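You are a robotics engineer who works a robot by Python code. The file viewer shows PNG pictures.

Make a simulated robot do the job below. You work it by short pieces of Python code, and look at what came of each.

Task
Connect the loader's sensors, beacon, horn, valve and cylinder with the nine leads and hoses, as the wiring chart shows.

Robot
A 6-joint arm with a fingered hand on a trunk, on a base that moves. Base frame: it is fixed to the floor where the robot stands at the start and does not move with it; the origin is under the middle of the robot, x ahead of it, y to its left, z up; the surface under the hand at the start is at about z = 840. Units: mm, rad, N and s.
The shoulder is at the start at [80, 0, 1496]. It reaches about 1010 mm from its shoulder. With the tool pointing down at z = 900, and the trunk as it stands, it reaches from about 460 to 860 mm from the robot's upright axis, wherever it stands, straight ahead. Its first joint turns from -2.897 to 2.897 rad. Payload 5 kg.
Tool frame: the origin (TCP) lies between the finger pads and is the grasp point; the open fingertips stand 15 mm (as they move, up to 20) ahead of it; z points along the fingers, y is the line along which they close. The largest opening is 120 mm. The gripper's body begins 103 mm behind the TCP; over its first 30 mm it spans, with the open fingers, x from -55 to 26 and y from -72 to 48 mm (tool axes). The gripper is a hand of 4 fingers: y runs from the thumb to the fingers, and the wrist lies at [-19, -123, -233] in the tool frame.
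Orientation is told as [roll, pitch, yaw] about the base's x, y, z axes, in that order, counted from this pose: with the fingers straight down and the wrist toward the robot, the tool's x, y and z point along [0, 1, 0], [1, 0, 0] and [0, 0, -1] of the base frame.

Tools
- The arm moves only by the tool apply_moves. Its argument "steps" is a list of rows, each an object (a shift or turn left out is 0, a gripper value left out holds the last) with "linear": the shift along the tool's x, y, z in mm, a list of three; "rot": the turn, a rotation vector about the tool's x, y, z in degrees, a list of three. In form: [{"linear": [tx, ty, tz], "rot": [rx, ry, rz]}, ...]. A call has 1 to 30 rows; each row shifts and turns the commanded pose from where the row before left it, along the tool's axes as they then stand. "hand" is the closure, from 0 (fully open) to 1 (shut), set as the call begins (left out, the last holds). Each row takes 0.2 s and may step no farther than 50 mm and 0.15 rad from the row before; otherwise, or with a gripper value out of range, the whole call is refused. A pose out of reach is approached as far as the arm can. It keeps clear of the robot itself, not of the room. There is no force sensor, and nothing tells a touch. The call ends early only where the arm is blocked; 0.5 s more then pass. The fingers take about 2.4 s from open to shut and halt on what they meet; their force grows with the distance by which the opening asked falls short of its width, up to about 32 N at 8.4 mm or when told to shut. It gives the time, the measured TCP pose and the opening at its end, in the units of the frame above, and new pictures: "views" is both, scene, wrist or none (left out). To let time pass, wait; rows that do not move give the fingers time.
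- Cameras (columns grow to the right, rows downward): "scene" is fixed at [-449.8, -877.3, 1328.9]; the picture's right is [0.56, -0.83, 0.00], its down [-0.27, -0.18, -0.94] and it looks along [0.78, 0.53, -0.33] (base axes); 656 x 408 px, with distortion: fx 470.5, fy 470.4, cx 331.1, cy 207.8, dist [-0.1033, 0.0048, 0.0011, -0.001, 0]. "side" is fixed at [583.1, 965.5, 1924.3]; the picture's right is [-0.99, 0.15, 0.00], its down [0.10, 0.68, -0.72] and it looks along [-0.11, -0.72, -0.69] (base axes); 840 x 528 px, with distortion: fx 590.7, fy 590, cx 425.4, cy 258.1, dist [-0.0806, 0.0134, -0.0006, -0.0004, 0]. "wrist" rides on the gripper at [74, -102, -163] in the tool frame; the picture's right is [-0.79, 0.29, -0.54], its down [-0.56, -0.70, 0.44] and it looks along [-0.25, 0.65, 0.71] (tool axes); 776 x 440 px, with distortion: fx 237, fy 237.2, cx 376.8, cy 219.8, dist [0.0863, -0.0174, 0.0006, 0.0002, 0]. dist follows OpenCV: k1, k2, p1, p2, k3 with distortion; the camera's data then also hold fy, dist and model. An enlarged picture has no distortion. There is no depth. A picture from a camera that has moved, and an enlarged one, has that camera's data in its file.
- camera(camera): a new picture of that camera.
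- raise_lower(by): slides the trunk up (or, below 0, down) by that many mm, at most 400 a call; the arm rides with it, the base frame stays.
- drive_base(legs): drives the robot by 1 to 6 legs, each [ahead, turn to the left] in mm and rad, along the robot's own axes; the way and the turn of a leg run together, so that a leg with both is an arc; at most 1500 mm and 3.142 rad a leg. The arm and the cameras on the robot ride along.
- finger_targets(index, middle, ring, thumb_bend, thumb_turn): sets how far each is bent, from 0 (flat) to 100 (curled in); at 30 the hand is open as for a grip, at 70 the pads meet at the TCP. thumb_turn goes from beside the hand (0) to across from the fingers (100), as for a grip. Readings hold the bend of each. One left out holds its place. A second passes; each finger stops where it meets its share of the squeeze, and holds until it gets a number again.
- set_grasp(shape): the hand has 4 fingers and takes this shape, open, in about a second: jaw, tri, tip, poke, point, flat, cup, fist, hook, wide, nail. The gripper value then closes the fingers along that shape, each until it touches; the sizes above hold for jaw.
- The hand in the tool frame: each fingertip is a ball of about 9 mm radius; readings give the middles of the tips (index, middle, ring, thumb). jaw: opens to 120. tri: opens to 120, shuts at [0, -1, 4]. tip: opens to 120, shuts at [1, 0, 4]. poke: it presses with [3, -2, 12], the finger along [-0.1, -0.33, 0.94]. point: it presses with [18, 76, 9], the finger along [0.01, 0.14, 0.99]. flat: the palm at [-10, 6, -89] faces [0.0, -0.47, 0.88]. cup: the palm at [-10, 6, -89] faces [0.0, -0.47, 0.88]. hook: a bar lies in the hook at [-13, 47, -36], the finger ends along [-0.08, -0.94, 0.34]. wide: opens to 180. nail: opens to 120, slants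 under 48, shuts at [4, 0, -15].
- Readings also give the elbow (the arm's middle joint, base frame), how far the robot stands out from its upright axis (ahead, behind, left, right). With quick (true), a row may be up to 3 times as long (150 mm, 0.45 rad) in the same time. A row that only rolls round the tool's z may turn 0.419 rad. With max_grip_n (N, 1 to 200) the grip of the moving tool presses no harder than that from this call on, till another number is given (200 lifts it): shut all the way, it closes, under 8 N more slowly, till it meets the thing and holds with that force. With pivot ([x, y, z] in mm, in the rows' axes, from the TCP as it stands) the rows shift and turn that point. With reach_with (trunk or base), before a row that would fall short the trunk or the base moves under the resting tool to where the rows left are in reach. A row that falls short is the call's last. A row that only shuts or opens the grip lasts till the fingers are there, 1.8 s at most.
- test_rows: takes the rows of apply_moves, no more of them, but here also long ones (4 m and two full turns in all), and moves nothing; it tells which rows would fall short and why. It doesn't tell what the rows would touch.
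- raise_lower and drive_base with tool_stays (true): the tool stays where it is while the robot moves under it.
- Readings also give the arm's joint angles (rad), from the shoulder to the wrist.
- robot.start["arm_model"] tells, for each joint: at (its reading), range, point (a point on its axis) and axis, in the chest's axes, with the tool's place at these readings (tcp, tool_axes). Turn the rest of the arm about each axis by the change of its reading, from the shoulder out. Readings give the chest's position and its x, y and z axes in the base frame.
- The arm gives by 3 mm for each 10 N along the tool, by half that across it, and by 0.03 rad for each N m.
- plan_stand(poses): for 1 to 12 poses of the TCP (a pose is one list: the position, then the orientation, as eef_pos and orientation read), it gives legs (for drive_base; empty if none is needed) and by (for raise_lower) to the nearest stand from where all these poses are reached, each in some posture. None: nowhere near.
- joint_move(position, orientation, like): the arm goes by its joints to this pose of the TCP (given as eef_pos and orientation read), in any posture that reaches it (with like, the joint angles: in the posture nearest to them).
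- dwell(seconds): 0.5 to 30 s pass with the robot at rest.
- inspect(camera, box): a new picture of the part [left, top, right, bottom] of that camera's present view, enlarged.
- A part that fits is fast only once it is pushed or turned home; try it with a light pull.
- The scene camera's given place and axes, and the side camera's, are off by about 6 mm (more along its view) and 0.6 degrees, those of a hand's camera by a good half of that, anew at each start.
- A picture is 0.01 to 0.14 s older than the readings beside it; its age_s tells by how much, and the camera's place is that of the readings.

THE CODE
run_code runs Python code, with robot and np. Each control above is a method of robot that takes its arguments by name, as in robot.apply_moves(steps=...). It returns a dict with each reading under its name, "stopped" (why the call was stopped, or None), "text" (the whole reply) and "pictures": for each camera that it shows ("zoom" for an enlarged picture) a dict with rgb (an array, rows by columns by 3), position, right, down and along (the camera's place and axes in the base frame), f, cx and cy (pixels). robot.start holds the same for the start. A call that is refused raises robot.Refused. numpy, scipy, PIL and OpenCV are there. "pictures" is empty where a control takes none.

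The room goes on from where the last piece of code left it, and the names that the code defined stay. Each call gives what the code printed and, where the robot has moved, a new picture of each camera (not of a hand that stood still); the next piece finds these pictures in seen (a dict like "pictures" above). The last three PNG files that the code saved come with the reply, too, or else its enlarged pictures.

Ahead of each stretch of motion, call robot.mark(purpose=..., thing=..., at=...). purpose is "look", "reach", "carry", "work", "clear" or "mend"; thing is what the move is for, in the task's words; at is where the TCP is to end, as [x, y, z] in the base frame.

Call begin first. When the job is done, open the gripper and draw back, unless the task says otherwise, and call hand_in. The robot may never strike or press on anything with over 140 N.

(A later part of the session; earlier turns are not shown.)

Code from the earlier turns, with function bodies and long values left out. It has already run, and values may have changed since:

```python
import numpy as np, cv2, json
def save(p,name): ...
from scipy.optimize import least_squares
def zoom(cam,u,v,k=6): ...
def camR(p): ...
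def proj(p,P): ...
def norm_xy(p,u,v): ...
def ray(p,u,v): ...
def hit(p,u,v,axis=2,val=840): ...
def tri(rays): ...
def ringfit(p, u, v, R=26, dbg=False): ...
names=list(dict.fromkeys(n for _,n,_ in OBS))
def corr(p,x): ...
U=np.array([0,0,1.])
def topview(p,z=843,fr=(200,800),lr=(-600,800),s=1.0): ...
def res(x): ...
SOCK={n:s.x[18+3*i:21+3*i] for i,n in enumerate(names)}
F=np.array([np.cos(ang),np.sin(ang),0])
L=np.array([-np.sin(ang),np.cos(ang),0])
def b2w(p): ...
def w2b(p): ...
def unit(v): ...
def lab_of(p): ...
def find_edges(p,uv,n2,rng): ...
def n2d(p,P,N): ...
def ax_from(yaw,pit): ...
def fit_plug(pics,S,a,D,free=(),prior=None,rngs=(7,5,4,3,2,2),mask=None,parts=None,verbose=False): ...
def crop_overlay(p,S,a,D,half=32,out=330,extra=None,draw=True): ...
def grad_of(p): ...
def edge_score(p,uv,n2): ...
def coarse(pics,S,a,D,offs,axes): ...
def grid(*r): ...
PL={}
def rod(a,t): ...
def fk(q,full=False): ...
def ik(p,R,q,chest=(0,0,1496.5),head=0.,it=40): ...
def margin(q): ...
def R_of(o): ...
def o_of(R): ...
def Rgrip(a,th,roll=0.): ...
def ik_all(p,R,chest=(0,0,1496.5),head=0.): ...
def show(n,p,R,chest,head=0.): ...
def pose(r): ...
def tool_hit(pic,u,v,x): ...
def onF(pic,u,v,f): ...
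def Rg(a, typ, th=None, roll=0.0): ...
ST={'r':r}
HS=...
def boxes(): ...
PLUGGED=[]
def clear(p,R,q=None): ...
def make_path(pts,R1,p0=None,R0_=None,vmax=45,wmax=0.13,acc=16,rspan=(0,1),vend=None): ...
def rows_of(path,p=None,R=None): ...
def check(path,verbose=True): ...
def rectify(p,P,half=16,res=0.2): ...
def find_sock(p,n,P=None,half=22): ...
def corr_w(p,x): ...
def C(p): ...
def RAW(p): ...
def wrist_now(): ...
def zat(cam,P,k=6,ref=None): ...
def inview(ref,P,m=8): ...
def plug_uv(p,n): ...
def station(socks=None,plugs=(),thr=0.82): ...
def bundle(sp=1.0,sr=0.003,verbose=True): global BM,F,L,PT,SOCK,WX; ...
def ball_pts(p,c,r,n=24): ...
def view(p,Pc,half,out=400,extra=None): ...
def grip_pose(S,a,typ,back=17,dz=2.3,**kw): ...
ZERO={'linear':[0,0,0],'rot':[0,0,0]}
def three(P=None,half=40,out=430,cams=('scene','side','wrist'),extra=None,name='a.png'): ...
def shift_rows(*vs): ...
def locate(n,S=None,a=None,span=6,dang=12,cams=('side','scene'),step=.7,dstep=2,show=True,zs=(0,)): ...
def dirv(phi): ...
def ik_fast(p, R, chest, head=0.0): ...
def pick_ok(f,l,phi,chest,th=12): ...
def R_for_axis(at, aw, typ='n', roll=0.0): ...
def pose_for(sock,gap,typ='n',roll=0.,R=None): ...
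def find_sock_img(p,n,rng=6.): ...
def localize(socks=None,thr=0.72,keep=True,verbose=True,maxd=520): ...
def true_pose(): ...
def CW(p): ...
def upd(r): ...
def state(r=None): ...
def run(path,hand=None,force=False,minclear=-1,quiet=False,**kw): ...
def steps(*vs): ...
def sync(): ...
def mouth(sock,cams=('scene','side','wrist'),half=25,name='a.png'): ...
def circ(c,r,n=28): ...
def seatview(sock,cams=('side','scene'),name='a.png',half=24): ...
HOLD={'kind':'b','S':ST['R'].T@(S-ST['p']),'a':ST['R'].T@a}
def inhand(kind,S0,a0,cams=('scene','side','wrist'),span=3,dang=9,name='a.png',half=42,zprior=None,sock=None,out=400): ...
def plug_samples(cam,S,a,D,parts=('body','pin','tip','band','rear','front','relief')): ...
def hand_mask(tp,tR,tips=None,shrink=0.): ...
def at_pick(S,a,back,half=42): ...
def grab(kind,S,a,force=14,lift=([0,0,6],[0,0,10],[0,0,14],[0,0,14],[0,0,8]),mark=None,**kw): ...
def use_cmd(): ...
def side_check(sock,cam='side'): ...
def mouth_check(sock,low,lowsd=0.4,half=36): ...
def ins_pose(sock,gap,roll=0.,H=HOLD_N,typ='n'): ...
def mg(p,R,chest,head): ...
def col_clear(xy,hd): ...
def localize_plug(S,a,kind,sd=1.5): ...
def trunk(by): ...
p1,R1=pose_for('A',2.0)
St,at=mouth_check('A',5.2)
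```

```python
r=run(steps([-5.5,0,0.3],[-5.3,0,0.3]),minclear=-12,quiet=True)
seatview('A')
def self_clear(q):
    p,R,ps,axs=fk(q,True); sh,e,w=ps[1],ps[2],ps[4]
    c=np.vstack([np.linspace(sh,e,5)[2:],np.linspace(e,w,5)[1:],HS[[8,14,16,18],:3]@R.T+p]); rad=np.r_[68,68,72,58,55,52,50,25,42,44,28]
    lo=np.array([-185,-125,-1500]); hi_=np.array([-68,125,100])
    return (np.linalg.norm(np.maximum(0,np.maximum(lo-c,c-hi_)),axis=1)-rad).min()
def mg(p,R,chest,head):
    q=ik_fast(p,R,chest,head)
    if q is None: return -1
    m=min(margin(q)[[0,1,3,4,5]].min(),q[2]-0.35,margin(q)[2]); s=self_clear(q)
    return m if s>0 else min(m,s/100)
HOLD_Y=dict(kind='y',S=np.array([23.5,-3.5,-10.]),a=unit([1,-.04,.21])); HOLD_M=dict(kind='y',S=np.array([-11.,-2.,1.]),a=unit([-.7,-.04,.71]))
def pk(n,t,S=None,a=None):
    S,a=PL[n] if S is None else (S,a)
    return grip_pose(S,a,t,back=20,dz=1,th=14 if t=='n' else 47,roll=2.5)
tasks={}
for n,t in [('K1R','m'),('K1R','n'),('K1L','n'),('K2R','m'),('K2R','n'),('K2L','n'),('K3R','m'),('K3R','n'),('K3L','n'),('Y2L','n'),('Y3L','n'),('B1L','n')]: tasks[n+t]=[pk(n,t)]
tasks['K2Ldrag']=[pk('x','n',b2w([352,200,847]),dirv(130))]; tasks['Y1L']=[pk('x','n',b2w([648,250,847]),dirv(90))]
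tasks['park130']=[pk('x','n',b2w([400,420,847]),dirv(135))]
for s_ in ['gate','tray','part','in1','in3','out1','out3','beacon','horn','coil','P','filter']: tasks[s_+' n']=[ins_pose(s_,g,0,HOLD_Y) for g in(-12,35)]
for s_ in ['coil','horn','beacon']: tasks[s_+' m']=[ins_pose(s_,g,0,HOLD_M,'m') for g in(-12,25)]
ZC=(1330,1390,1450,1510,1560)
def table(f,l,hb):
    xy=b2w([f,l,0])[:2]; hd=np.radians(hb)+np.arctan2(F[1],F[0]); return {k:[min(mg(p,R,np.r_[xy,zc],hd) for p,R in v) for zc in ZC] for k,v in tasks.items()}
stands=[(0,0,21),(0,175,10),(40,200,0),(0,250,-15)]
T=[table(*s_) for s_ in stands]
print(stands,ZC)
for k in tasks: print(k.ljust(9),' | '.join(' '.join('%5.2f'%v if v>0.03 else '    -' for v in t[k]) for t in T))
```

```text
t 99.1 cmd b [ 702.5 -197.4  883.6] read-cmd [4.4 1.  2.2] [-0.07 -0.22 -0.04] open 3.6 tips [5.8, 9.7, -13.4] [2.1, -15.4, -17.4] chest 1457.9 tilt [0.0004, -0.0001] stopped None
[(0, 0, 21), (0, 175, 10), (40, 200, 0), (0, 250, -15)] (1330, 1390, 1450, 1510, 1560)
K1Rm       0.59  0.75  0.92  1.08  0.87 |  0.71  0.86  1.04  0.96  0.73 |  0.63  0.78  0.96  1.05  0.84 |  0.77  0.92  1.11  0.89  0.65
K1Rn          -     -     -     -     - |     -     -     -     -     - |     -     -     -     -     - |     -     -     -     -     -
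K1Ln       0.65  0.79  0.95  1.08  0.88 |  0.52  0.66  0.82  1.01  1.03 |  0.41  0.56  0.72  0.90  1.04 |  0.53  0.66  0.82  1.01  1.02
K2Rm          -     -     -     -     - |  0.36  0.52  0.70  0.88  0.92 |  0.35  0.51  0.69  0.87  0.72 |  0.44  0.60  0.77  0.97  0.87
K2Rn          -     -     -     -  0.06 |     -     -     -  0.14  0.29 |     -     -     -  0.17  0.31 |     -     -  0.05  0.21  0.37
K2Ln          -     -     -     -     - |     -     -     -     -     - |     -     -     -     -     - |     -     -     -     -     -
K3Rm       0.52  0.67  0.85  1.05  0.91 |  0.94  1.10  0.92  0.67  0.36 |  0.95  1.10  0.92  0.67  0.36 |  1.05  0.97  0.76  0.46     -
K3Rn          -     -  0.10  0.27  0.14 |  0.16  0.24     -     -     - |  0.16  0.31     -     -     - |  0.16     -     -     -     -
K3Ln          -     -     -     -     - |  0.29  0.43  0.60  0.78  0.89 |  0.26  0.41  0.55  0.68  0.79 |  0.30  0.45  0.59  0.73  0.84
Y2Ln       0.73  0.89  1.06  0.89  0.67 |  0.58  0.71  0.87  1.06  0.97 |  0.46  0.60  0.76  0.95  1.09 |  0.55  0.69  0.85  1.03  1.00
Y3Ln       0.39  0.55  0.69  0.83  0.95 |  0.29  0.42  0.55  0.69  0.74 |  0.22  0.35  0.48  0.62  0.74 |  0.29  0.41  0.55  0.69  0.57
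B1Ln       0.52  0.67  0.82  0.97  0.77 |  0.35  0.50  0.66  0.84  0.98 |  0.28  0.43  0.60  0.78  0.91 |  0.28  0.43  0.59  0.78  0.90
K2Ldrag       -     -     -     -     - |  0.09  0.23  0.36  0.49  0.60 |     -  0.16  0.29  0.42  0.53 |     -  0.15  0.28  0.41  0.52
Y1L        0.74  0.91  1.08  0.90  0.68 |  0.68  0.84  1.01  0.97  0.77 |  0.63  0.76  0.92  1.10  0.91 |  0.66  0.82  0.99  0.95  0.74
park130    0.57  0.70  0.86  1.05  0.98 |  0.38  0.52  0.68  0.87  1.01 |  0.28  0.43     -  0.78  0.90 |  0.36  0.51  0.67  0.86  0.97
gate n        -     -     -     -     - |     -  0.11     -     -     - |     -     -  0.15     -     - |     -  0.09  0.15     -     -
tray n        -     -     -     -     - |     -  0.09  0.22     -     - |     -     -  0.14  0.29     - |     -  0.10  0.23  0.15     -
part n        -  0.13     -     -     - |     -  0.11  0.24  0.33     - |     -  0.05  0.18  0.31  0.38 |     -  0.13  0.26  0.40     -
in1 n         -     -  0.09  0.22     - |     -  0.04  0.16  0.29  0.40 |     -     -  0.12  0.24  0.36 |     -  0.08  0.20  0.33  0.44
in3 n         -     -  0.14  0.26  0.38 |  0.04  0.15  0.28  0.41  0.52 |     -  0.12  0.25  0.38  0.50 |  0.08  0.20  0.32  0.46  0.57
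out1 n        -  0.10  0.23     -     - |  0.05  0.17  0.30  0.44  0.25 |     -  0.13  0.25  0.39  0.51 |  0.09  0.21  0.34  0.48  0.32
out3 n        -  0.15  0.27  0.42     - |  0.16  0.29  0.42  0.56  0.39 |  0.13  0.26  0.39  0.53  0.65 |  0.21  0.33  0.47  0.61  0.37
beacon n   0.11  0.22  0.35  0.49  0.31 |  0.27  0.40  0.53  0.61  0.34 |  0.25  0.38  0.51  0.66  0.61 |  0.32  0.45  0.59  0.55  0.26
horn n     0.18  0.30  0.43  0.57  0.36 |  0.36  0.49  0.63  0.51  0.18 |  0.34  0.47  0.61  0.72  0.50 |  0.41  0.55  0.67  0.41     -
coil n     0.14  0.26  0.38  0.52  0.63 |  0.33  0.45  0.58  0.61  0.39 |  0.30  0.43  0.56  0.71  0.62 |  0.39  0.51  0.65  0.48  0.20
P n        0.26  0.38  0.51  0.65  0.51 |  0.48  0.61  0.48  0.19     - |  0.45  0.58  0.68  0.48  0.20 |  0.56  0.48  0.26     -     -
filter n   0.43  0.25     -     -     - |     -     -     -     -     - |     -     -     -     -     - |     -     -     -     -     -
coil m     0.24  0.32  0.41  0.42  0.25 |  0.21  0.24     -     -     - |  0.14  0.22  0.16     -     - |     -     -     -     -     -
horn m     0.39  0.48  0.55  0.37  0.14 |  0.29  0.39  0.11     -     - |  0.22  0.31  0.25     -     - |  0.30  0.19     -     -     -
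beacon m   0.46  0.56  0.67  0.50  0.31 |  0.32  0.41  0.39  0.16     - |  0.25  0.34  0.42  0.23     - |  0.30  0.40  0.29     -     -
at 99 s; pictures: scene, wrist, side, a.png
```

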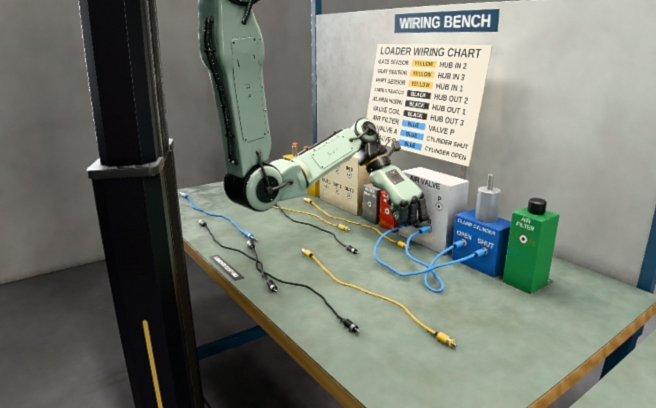

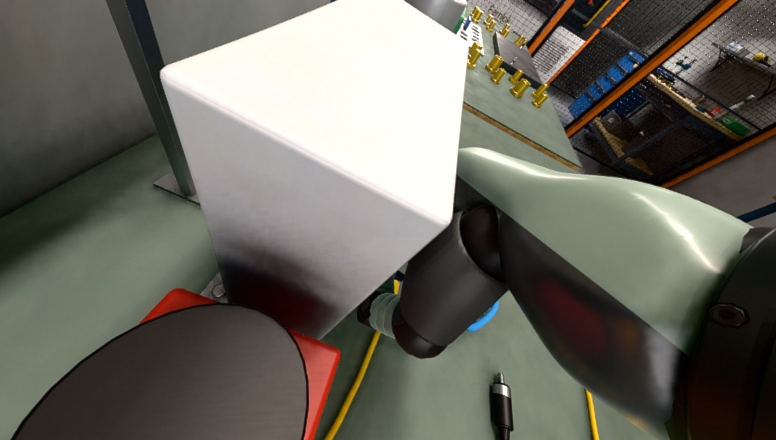

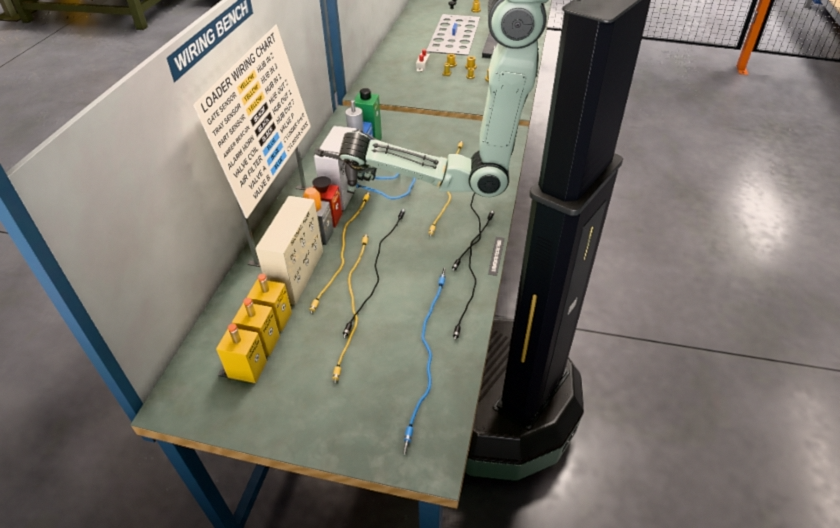

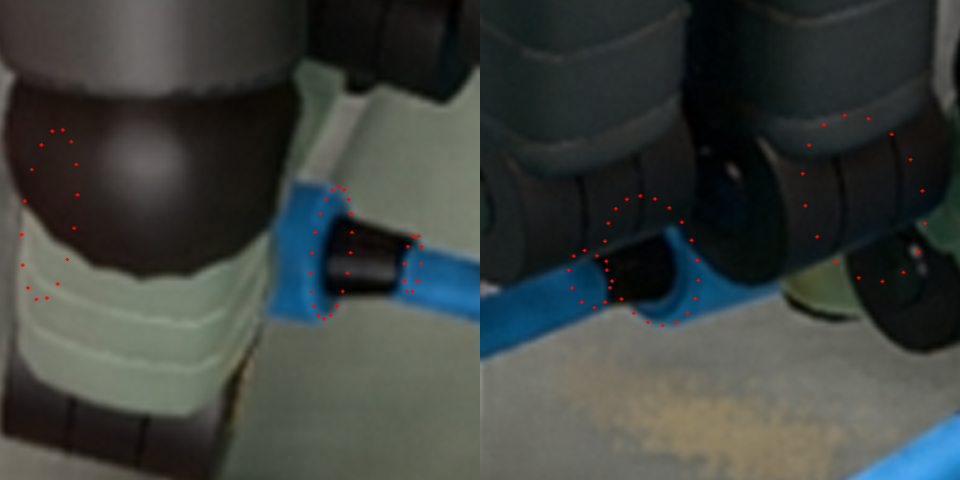

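```python
PLUGGED.append('A')
def sim_legs(legs):
    x,y,h=ST['r']['robot x, y, heading']; out=[]
    for d,t in legs:
        for i in range(20):
            x+=d/20*np.cos(h+t/40); y+=d/20*np.sin(h+t/40); h+=t/20; out.append((x,y,h))
    return out
goal=b2w([30,195,0])
def mk_legs(v): return [[-125,0],[v[0],v[1]],[0,np.radians(5)+np.arctan2(F[1],F[0])-ST['head']-v[1]]]
s_=least_squares(lambda v:np.array(sim_legs(mk_legs(v))[-1][:2])-goal[:2],[-260,-1.6]); legs=[[float(a),float(b)] for a,b in mk_legs(s_.x)]
def mk2(v): return [[-125,0],[0,v[1]],[v[0],0],[0,np.radians(5)+np.arctan2(F[1],F[0])-ST['head']-v[1]]]
s_=least_squares(lambda v:np.array(sim_legs(mk2(v))[-1][:2])-goal[:2],[-260,-0.9]); legs2=[[float(a),float(b)] for a,b in mk2(s_.x)]
for lg in (legs,legs2):
    tr=sim_legs(lg); print(np.round(lg,2).tolist(),'min column clearance',min(col_clear(np.array(t[:2]),t[2]) for t in tr).round())
robot.mark(purpose='clear',thing='blue hose plug in VALVE A',at=list(map(float,b2w([655,-185,965]))))
r=upd(robot.apply_moves(steps=[ZERO],hand=0.87)); state()
path=make_path([ST['p']+b2w([-9,3,26]),b2w([660,-185,950])],ST['R'],vmax=30)
r=run(path,minclear=-9)
seatview('A')
```

```text
[[-125.0, 0.0], [-284.19, -1.78], [0.0, 2.28]] min column clearance -6.0
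[[-125.0, 0.0], [0.0, -0.89], [-248.31, 0.0], [0.0, 1.4]] min column clearance 33.0
t 100.6 cmd b [ 702.5 -197.4  883.6] read-cmd [2.4 0.9 0.6] [-0.   -0.05  0.02] open 18.7 tips [4.0, 17.9, -13.6] [2.8, -17.7, -17.2] chest 1457.6 tilt [0.0, 0.0] stopped None
5 rows; ik True margin 0.06 maxdq 0.08 clear [(2.2, 'plug_B', 'iDIP'), (6.7, 'plug_A', 'ttip'), (10.1, 'valve', 'iDIP'), (37.7, 'bh', 'tIP')] qend [-0.63 -0.07  2.14 -0.73 -1.95  1.56]
t 102.0 cmd b [ 660. -185.  950.] read-cmd [1.4 0.6 1.4] [-0.01 -0.17  0.02] open 17.3 tips [4.0, 17.9, -13.6] [2.8, -17.7, -17.2] chest 1457.6 tilt [-0.0001, 0.0] stopped None
at 102 s; pictures: scene, wrist, side, a.png
```

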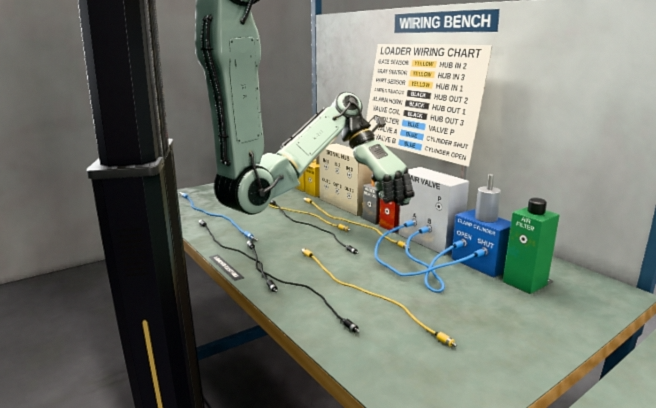

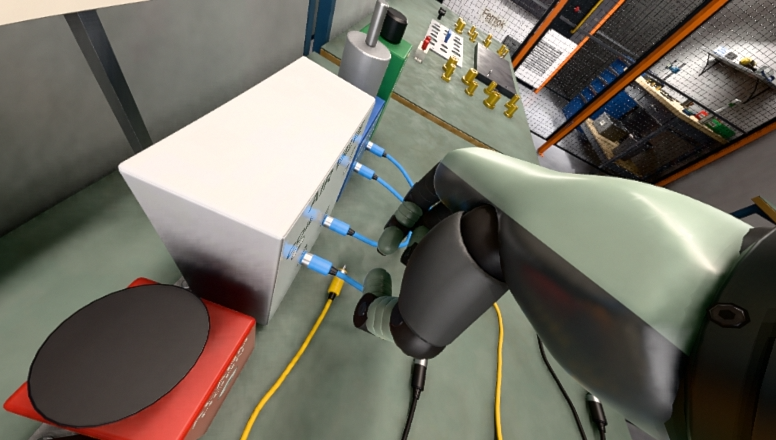

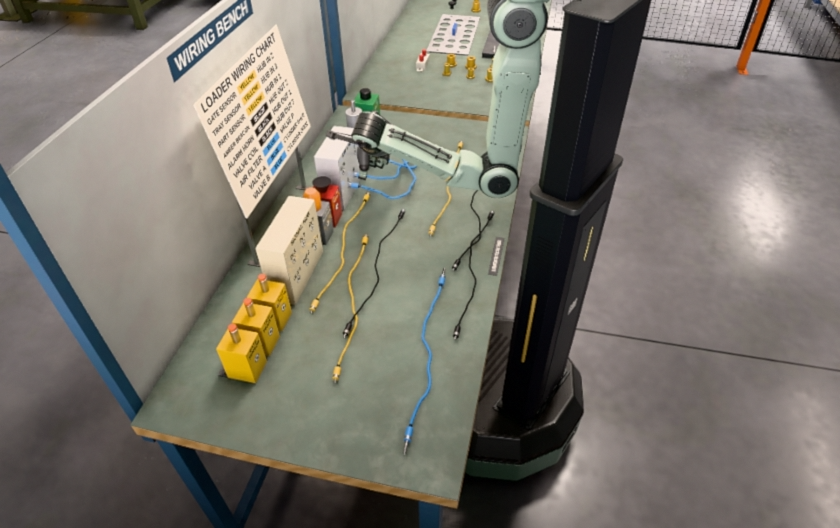

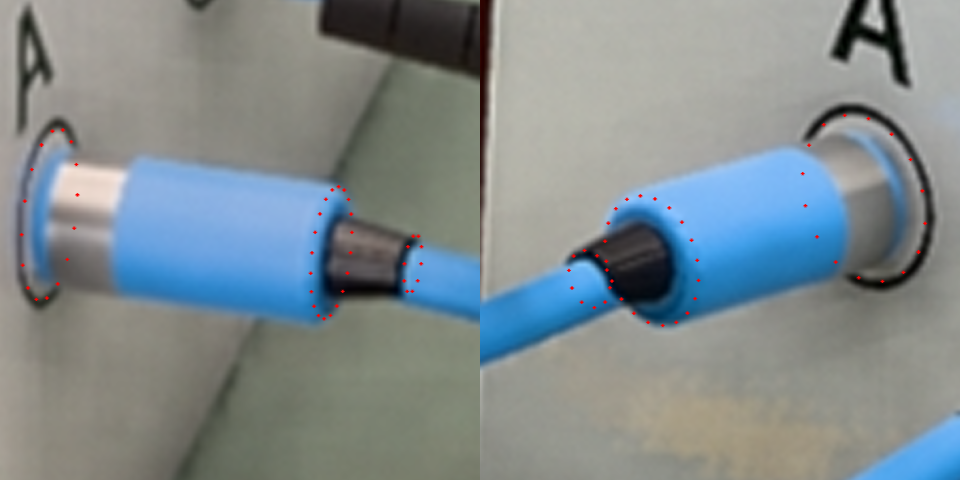

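```python
robot.mark(purpose='reach',thing='plug of a black lead',at=list(map(float,PL['K1R'][0])))
r=upd(robot.drive_base(legs=legs2)); print(r['stopped'],r['robot x, y, heading'],r['chest axes'][2])
ST['p'],ST['R']=ST['pr'].copy(),ST['Rr'].copy()
print(w2b(ST['p']),w2b(ST['chest']),np.degrees(ST['head'])+21.2)
Z_,ob=localize(); sync()
S,a=locate('K1R',span=6)
```

```text
None [97.2, 180.4, -0.254] [0.0, 0.0001, 1.0]
[461.84753456 353.97713884 951.1       ] [  26.06976033  201.56998188 1458.1       ] 6.646872003677089
loc dev b [-0.   -1.1  -0.21] [ 0.02  0.   -0.03] {'gate': (0.9, 0.0), 'tray': (0.9, 0.1), 'part': (0.9, 0.1), 'in1': (0.94, 0.2), 'in2': (0.93, 0.0), 'in3': (0.91, 0.2), 'out1': (0.91, 0.1), 'out2': (0.91, 0.0)} missed []
true-cmd [-0.34 -0.03 -1.37] [-0.06 -0.   -0.04]
K1R score 7.04 S [ 553.6 -167.6  847. ] dir -93.1 pitch -0.3 rms 0.57 [58, 65]
at 112 s; pictures: scene, wrist, side, loc.png
```

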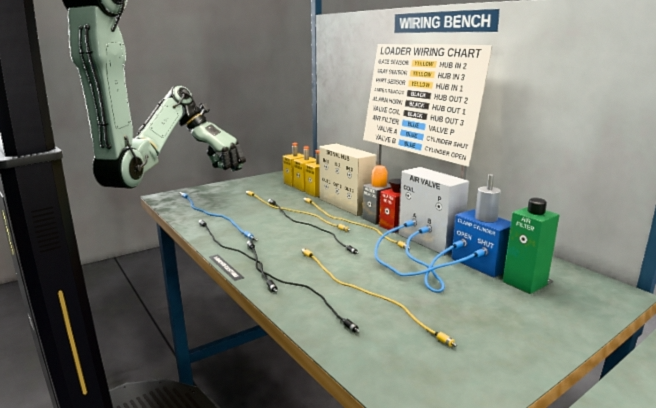

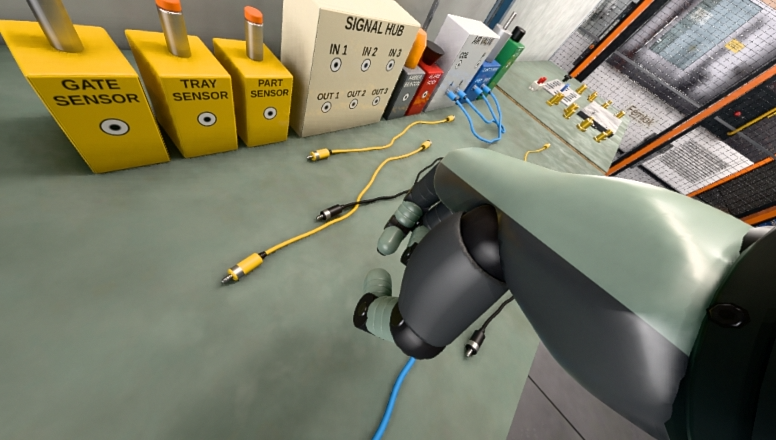

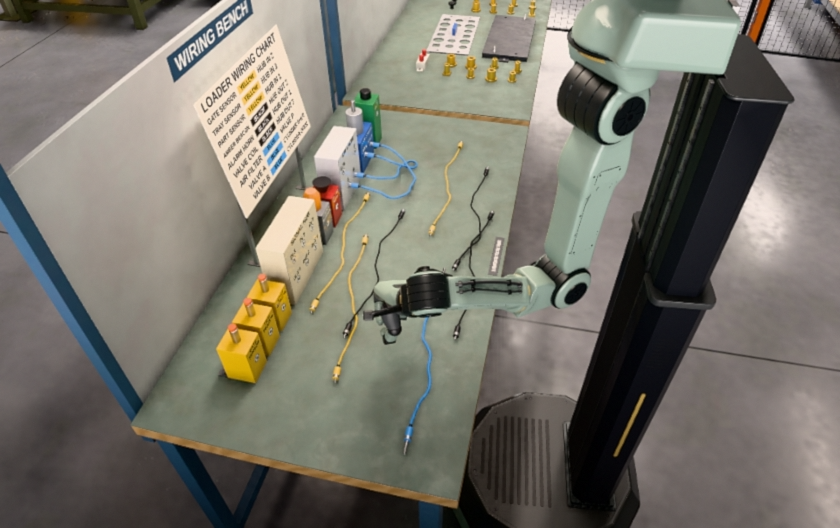

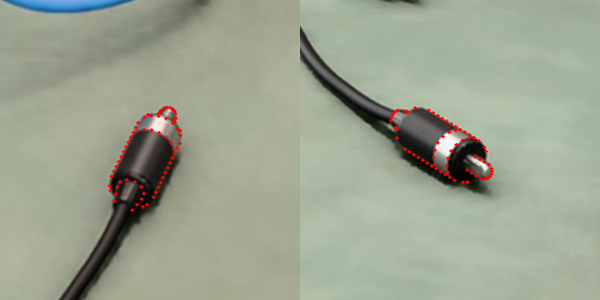

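```python
def check(path,verbose=True):
    q=ST['q'].copy(); mm=9; worst={}; dq=0; okall=True; sc=1e9
    for p,R in path:
        q1,ok=ik(p,R,q,ST['chest'],ST['head']); okall&=ok; dq=max(dq,np.abs(q1-q).max()); q=q1; mm=min(mm,margin(q).min()); sc=min(sc,self_clear(q))
        for d,k,n in clear(p,R,q)[:3]:
            if d<worst.get(k,(1e9,))[0]: worst[k]=(d,n)
    w=sorted((v[0],k,v[1]) for k,v in worst.items())[:4]
    if verbose: print(len(path),'rows; ik',okall,'margin %.2f maxdq %.2f self %.0f'%(mm,dq,sc),'clear',w,'qend',q.round(2))
    return okall and mm>0.03 and dq<0.5 and sc>0, w
def boxes():
    f=np.mean([SOCK[n]@F for n in names]); dl=SOCK['out2']@L-140.5; dz=SOCK['out2'][2]-898
    B={'sens':(0,65,264,476,946),'stalk':(22,42,285,455,996),'hub':(0,90,40,237,1022),'bh':(0,65,-117,14,947),'dome':(10,55,-112,8,1000),'valve':(0,90,-300,-139,1021),
       'cyl':(0,75,-444,-324,956),'rod':(8,62,-410,-356,1062),'filter':(0,75,-537,-469,1007),'cap':(15,55,-522,-482,1040),'chart':(118,200,-257,169,1336),'wall':(200,300,-900,700,1500),'table':(-480,300,-900,655,843.0)}
    return {k:(np.array([f+v[0],v[2]+dl,700]),np.array([f+v[1],v[3]+dl,v[4]+dz])) for k,v in B.items()}
HS[1,3]=10.5; HS[6,3]=10.5
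gp,gR=grip_pose(S,a,'m',back=22.5,dz=-0.5,th=47,roll=4)
robot.mark(purpose='reach',thing='right plug of the first black lead',at=list(map(float,gp)))
path=make_path([b2w([520,60,935]),gp+b2w([-2,22,55]),gp+U*24,gp],gR,vmax=44,rspan=(0.,0.8),vend=7)
r=run(path,hand=0.80,minclear=-7)
pics=at_pick(S,a,22.5)
```

```text
19 rows; ik True margin 0.08 maxdq 0.19 self 45 clear [(-2.7, 'table', 'tIP'), (90.7, 'plug_A', 'iDIP'), (105.5, 'bh', 'iPIP'), (120.6, 'dome', 'iPIP')] qend [ 0.68  0.02  1.52 -0.39 -0.54 -0.55]
t 115.8 cmd b [ 556.2 -159.4  838.9] read-cmd [ 1.2 -0.   3. ] [-0.22 -0.11  0.03] open 24.2 tips [4.2, 20.6, -13.6] [2.3, -22.1, -16.1] chest 1458.9 tilt [-0.0004, 0.0005] stopped None
loc dev b [-0.29 -0.69  1.  ] [-0.01 -0.02 -0.02] {'horn': (0.89, 0.1)} missed []
true-cmd [-1.25 -1.05  2.37] tips rel plug (back,left,up): [[20.1, 21.1, 1.9], [20.6, -21.7, 2.0]]
at 116 s; pictures: scene, wrist, side, a.png
```

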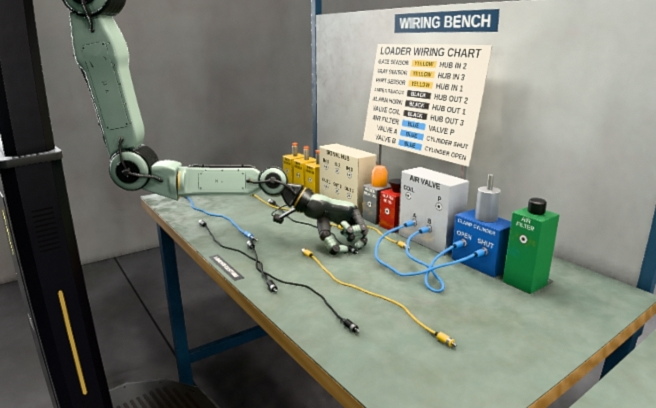

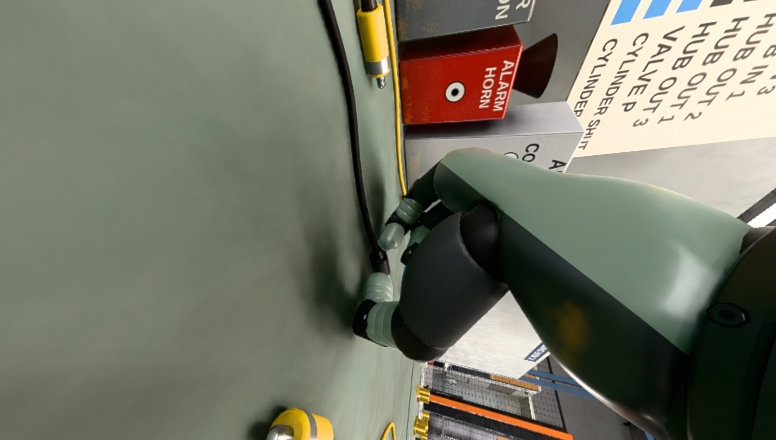

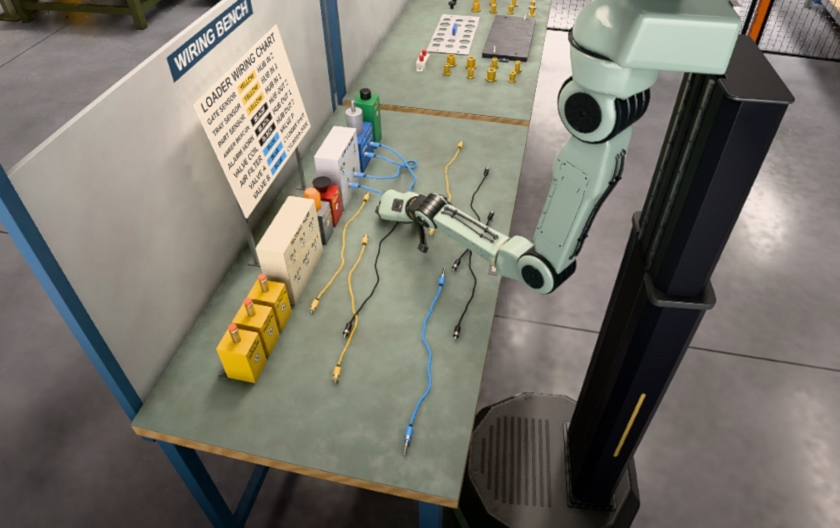

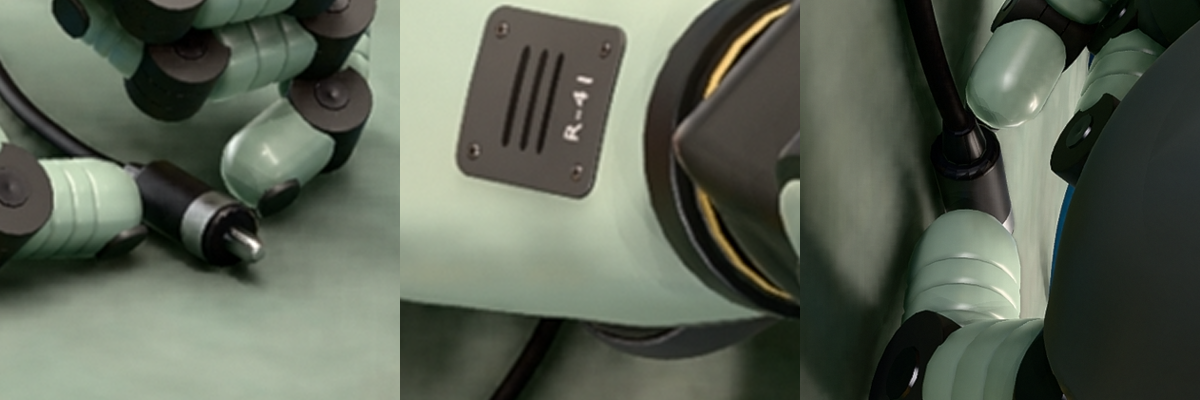

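```python
tp,tR=true_pose(); HOLD.update(kind='k',S=tR.T@(S-tp-L*2),a=tR.T@a)
r=run(steps([0,2.3,0],[0,0,0],[0,0,0],[0,0,0],[0,0,0]),hand=1.0,max_grip_n=15,minclear=-7,quiet=True)
assert r['opening']<11
robot.mark(purpose='carry',thing='black lead plug to AMBER BEACON',at=list(map(float,SOCK['beacon']-F*20)))
r=run(steps([0,0,6],[0,0,10],[0,3,14],[0,8,14],[0,8,8]),minclear=-7,quiet=True)
Z_,ob=localize(thr=0.6)
St,at,pics=inhand('k',HOLD['S'],HOLD['a'],span=4,dang=12,half=34)
```

```text
t 117.3 cmd b [ 556.2 -157.1  838.9] read-cmd [ 1.8 -1.   3.3] [-0.28 -0.22 -0.09] open 9.3 tips [5.5, 12.1, -15.2] [3.3, -14.1, -15.8] chest 1458.7 tilt [-0.0003, 0.0002] stopped None
t 118.7 cmd b [ 556.2 -138.1  890.9] read-cmd [-1.1  0.7  1.4] [-0.15  0.05  0.03] open 7.6 tips [4.6, 11.3, -14.4] [2.9, -16.1, -17.3] chest 1458.7 tilt [-0.0001, 0.0001] stopped None
loc dev b [-0.24 -1.04 -1.02] [ 0.01  0.02 -0.02] {'beacon': (0.9, 0.1), 'horn': (0.91, 0.1)} missed []
in hand: back 22.9 low 2.95 y -2.12 theta 47.0 yaw -0.6 rms 0.62 ['scene', 'wrist'] [53, 23] sd [0.28 0.18 0.13] [0.72 0.42]
at 119 s; pictures: scene, wrist, side, a.png
```

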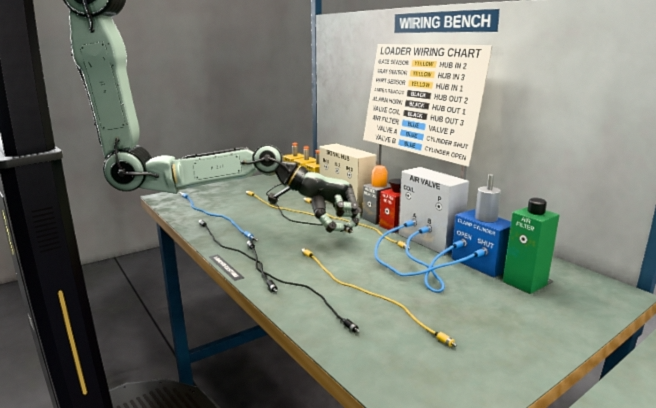

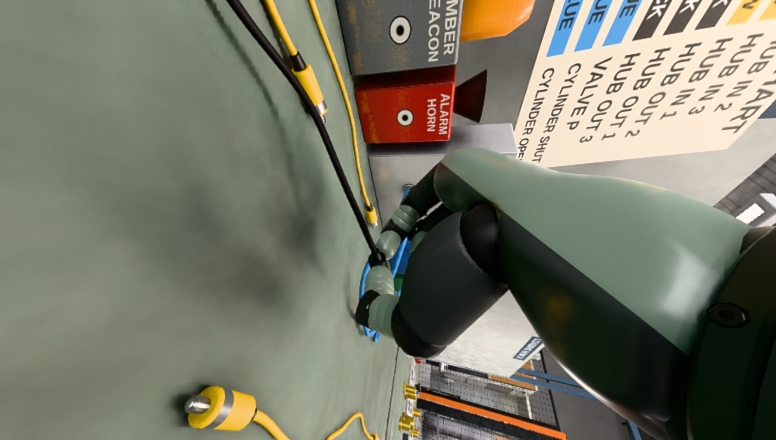

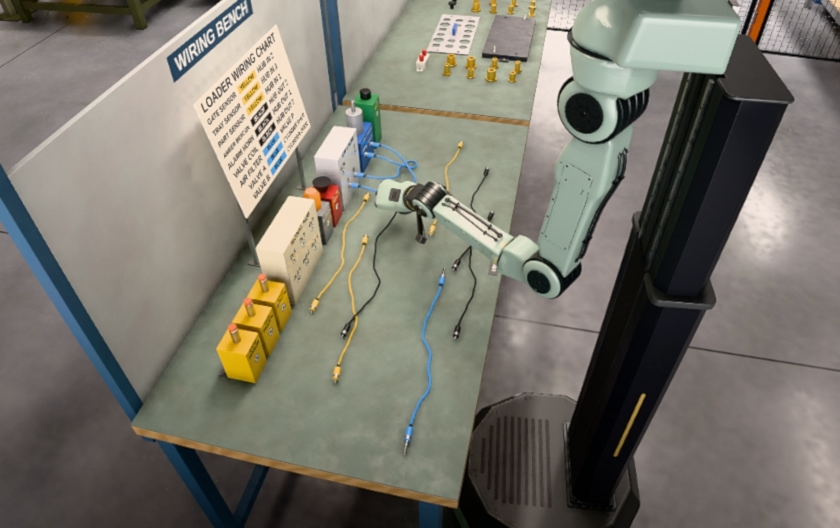

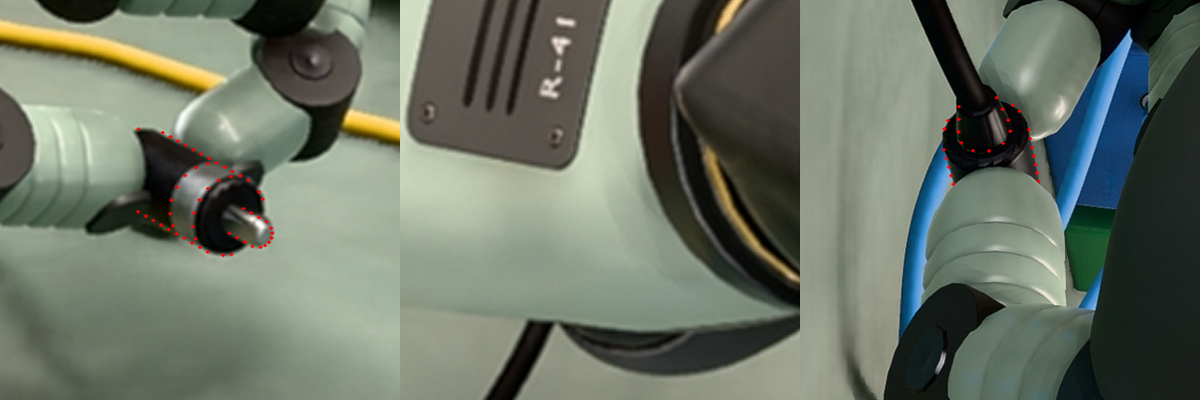

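```python
HOLD['S'],HOLD['a']=St,at; sync()
p1,R1=pose_for('beacon',14,'m',roll=-4)
path=make_path([b2w([600,-60,900]),b2w([655,-20,895]),p1],R1,vmax=36,rspan=(0.,0.85))
r=run(path,hand=1.0,max_grip_n=17)
Z_,ob=localize(thr=0.6)
St,at,pics=inhand('k',HOLD['S'],HOLD['a'],sock='beacon',half=40,dang=6)
```

```text
true-cmd [-0.63 -0.44  0.99] [-0.11  0.07 -0.09]
16 rows; ik True margin 0.38 maxdq 0.25 self 83 clear [(27.2, 'bh', 'rPIP'), (36.7, 'dome', 'rPIP'), (37.9, 'hub', 'rPIP'), (51.6, 'table', 'tIP')] qend [ 0.82  0.49  1.02  1.05 -1.51 -2.62]
t 122.5 cmd b [690.7 -13.5 890.5] read-cmd [1.4 0.9 0.6] [ 0.18 -0.19 -0.06] open 5.6 tips [4.9, 10.3, -14.0] [1.8, -15.6, -16.1] chest 1457.4 tilt [-0.0001, -0.0001] stopped None
loc dev b [-0.44  0.26 -0.3 ] [0.03 0.01 0.  ] {'part': (0.87, 0.1), 'out1': (0.89, 0.1), 'horn': (0.9, 0.0)} missed []
in hand: back 23.9 low 3.46 y -2.57 theta 46.3 yaw 0.9 rms 0.67 ['scene', 'side', 'wrist'] [9, 28, 23] sd [0.08 0.17 0.14] [0.45 0.31]
  tip-socket b [-12.29   0.87   0.13] shoulder [-22.09   0.63  -0.03] axis L 1.4 U 0.9 deg
at 123 s; pictures: scene, wrist, side, a.png
```

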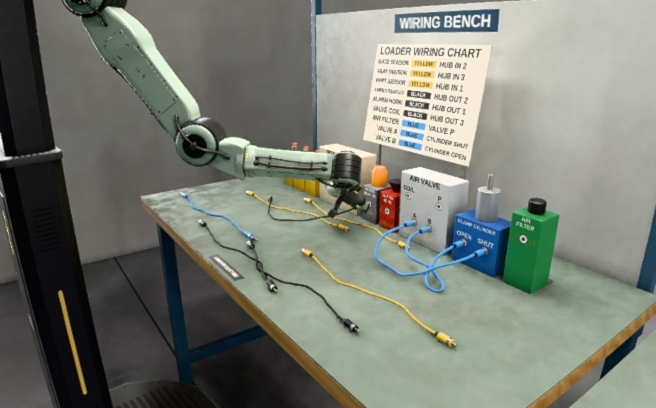

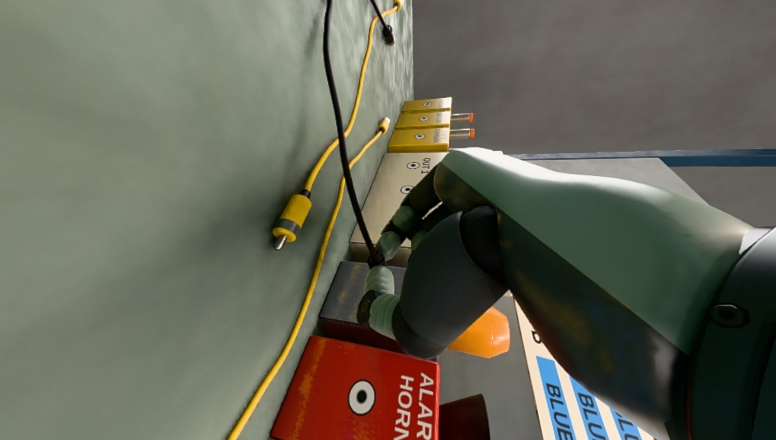

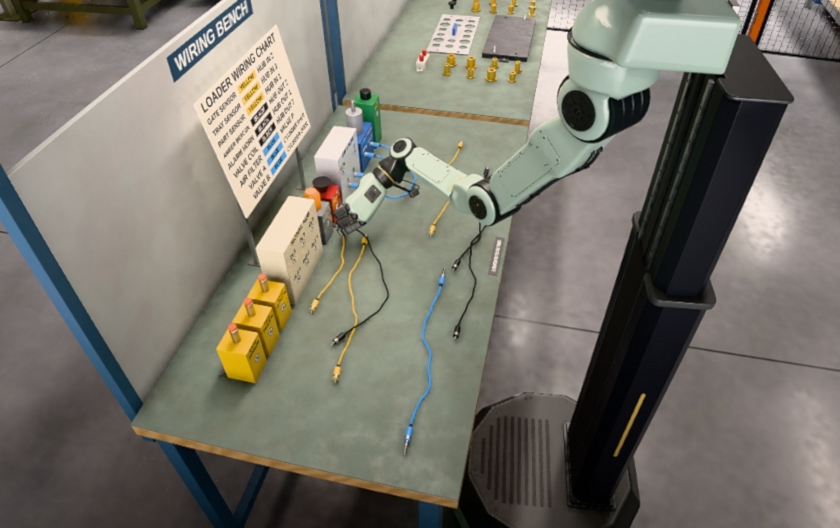

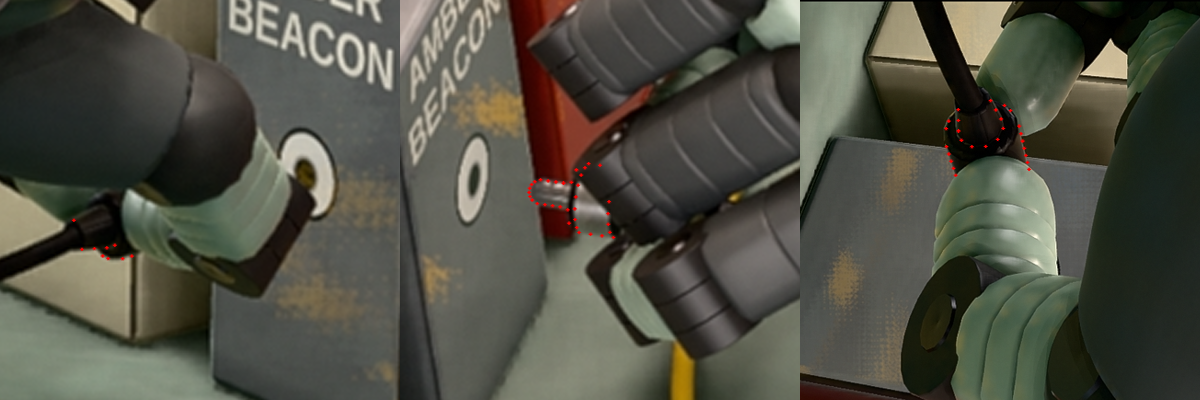

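```python
HOLD['S'],HOLD['a']=St,at; sync()
p1,R1=pose_for('beacon',2.0,'m',roll=-4)
robot.mark(purpose='work',thing='black lead plug into AMBER BEACON',at=list(map(float,p1+F*12)))
path=make_path([p1],R1,vmax=6,acc=5,vend=50)+[(p1+F*k,R1) for k in (3,6,9,11.8)]
r=run(path,minclear=-8)
seatview('beacon')
Z_,ob=localize(thr=0.6,keep=False); tp,tR=true_pose(); print('true-cmd',w2b(tp-ST['p']).round(2))
St,at,pics=inhand('k',HOLD['S'],HOLD['a'],sock='beacon',half=40,dang=6,name='b.png')
```

```text
true-cmd [0.65 0.46 0.18] [ 0.09 -0.21 -0.08]
7 rows; ik True margin 0.39 maxdq 0.01 self 157 clear [(4.2, 'bh', 'rPIP'), (12.7, 'dome', 'rPIP'), (22.0, 'hub', 'iDIP')] qend [ 0.78  0.53  0.95  1.04 -1.46 -2.6 ]
t 124.5 cmd b [713.4 -13.5 890.8] read-cmd [-1.6  1.1 -0.6] [0.36 0.27 0.22] open 6.6 tips [5.9, 11.1, -14.0] [2.8, -16.1, -17.6] chest 1458.3 tilt [-0.0006, 0.0001] stopped None
loc dev b [0.56 0.27 0.23] [-0.05 -0.01  0.01] {'tray': (0.87, 0.0), 'part': (0.86, 0.0), 'out1': (0.89, 0.2), 'out2': (0.89, 0.1), 'horn': (0.89, 0.1)} missed []
true-cmd [-2.59  0.21 -0.9 ]
in hand: back 20.6 low 6.75 y -1.95 theta 37.8 yaw -1.4 rms 0.71 ['scene', 'side', 'wrist'] [13, 13, 24] sd [0.13 0.17 0.14] [0.45 0.35]
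  tip-socket b [ 4.63 -0.41  0.24] shoulder [-5.06  0.04 -1.12] axis L -2.6 U 8.0 deg
at 124 s; pictures: scene, wrist, side, a.png, b.png
```

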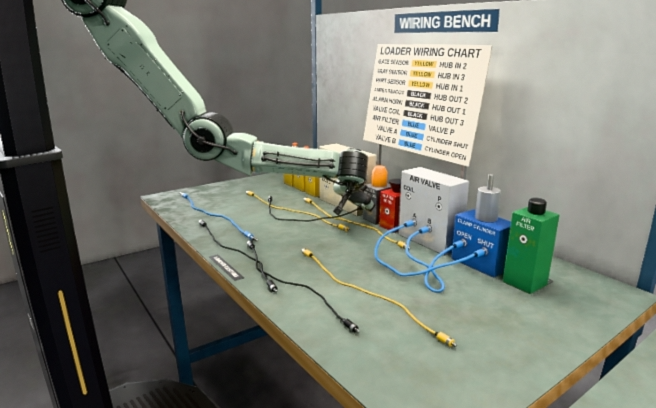

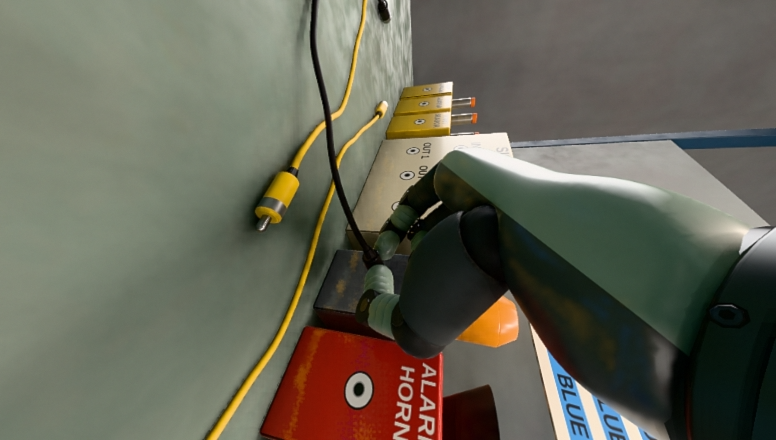

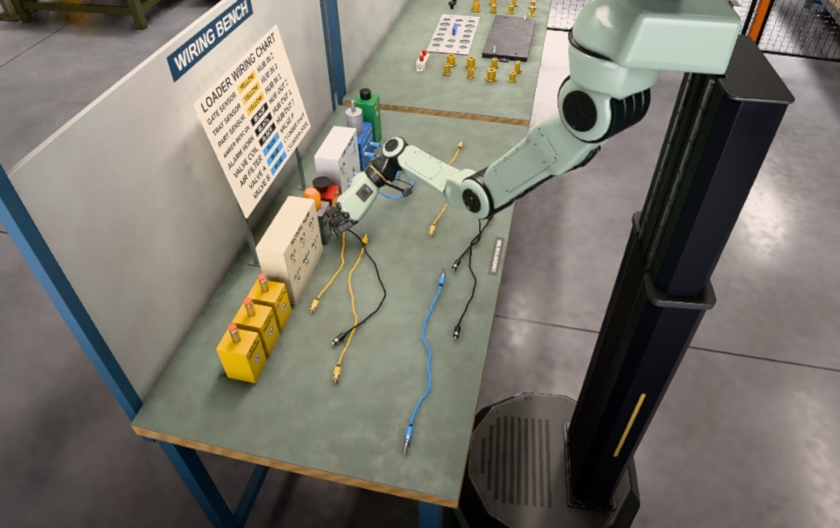

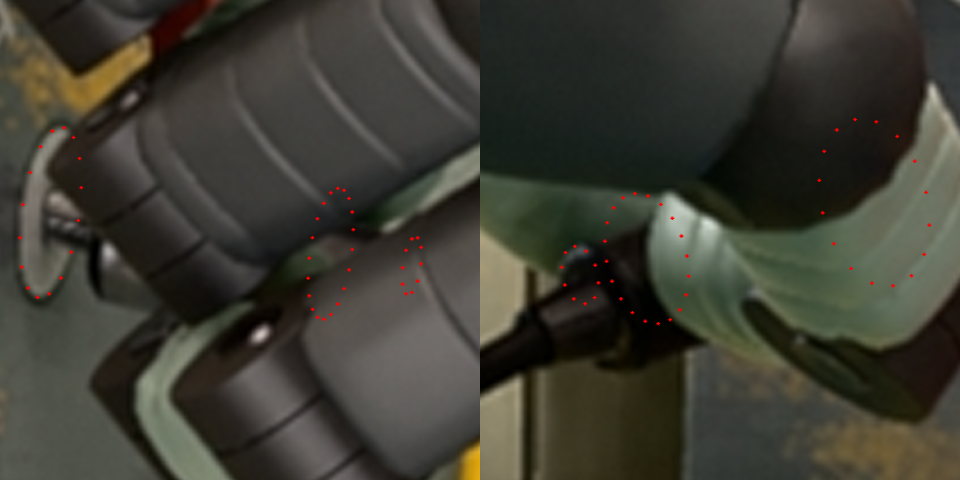

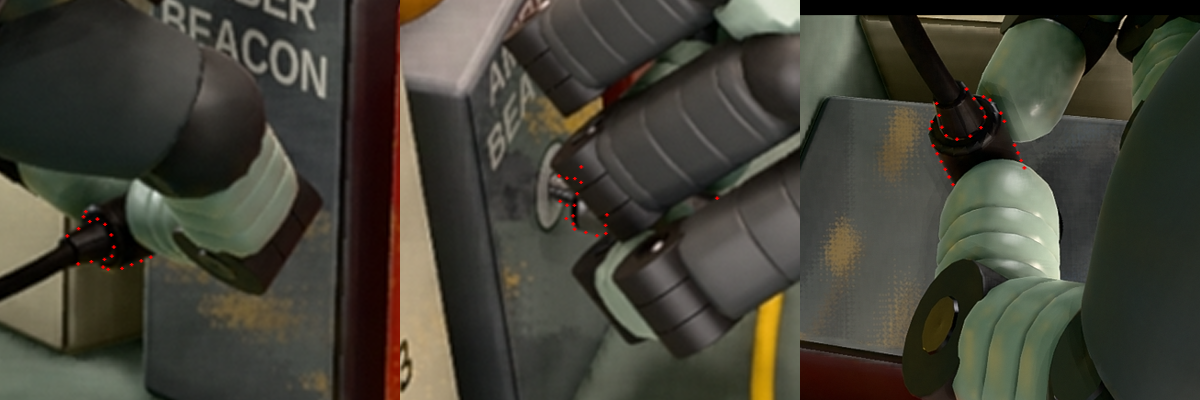

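```python
robot.mark(purpose='mend',thing='black lead plug in AMBER BEACON',at=list(map(float,ST['p']-F*6-U*7)))
S,a=ST['plugw']; MID=np.array([4.2,-1.8,-15.6])
tgt=S-a*23-U*0.3-ST['R']@MID; p0=ST['p'].copy(); print(w2b(tgt-p0))
path=[(p0-F*2.5,ST['R']),(p0-F*2.7,ST['R']),(p0-F*2.7,ST['R'])]+make_path([tgt],ST['R'],p0=p0-F*2.7,vmax=5,acc=5)
r=run(path,hand=0.82,minclear=-8,quiet=True)
Z_,ob=localize(thr=0.6); tp,tR=true_pose(); print('true-cmd',w2b(tp-ST['p']).round(2))
St,at,pics=inhand('k',tR.T@(S-tp),tR.T@a,sock='beacon',half=40,dang=9,name='b.png')
```

```text
[-3.9038502   0.56028124 -8.13076304]
t 126.3 cmd b [709.5 -12.9 882.7] read-cmd [0.5 0.4 1.2] [0.3  0.27 0.22] open 22.4 tips [4.1, 20.9, -13.5] [3.0, -21.0, -17.1] chest 1457.6 tilt [0.0, -0.0001] stopped None
loc dev b [0.09 0.17 0.47] [-0.05 -0.01  0.01] {'tray': (0.87, 0.0), 'part': (0.86, 0.1), 'out1': (0.89, 0.1), 'horn': (0.9, 0.1)} missed []
true-cmd [-0.07  0.12 -0.57]
in hand: back 22.8 low -0.85 y -1.72 theta 36.8 yaw -2.0 rms 0.78 ['side', 'wrist'] [20, 34] sd [0.11 0.13 0.09] [0.41 0.27]
  tip-socket b [ 4.18 -0.75  0.87] shoulder [-5.48 -0.19 -0.68] axis L -3.2 U 9.1 deg
at 126 s; pictures: scene, wrist, side, b.png
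```

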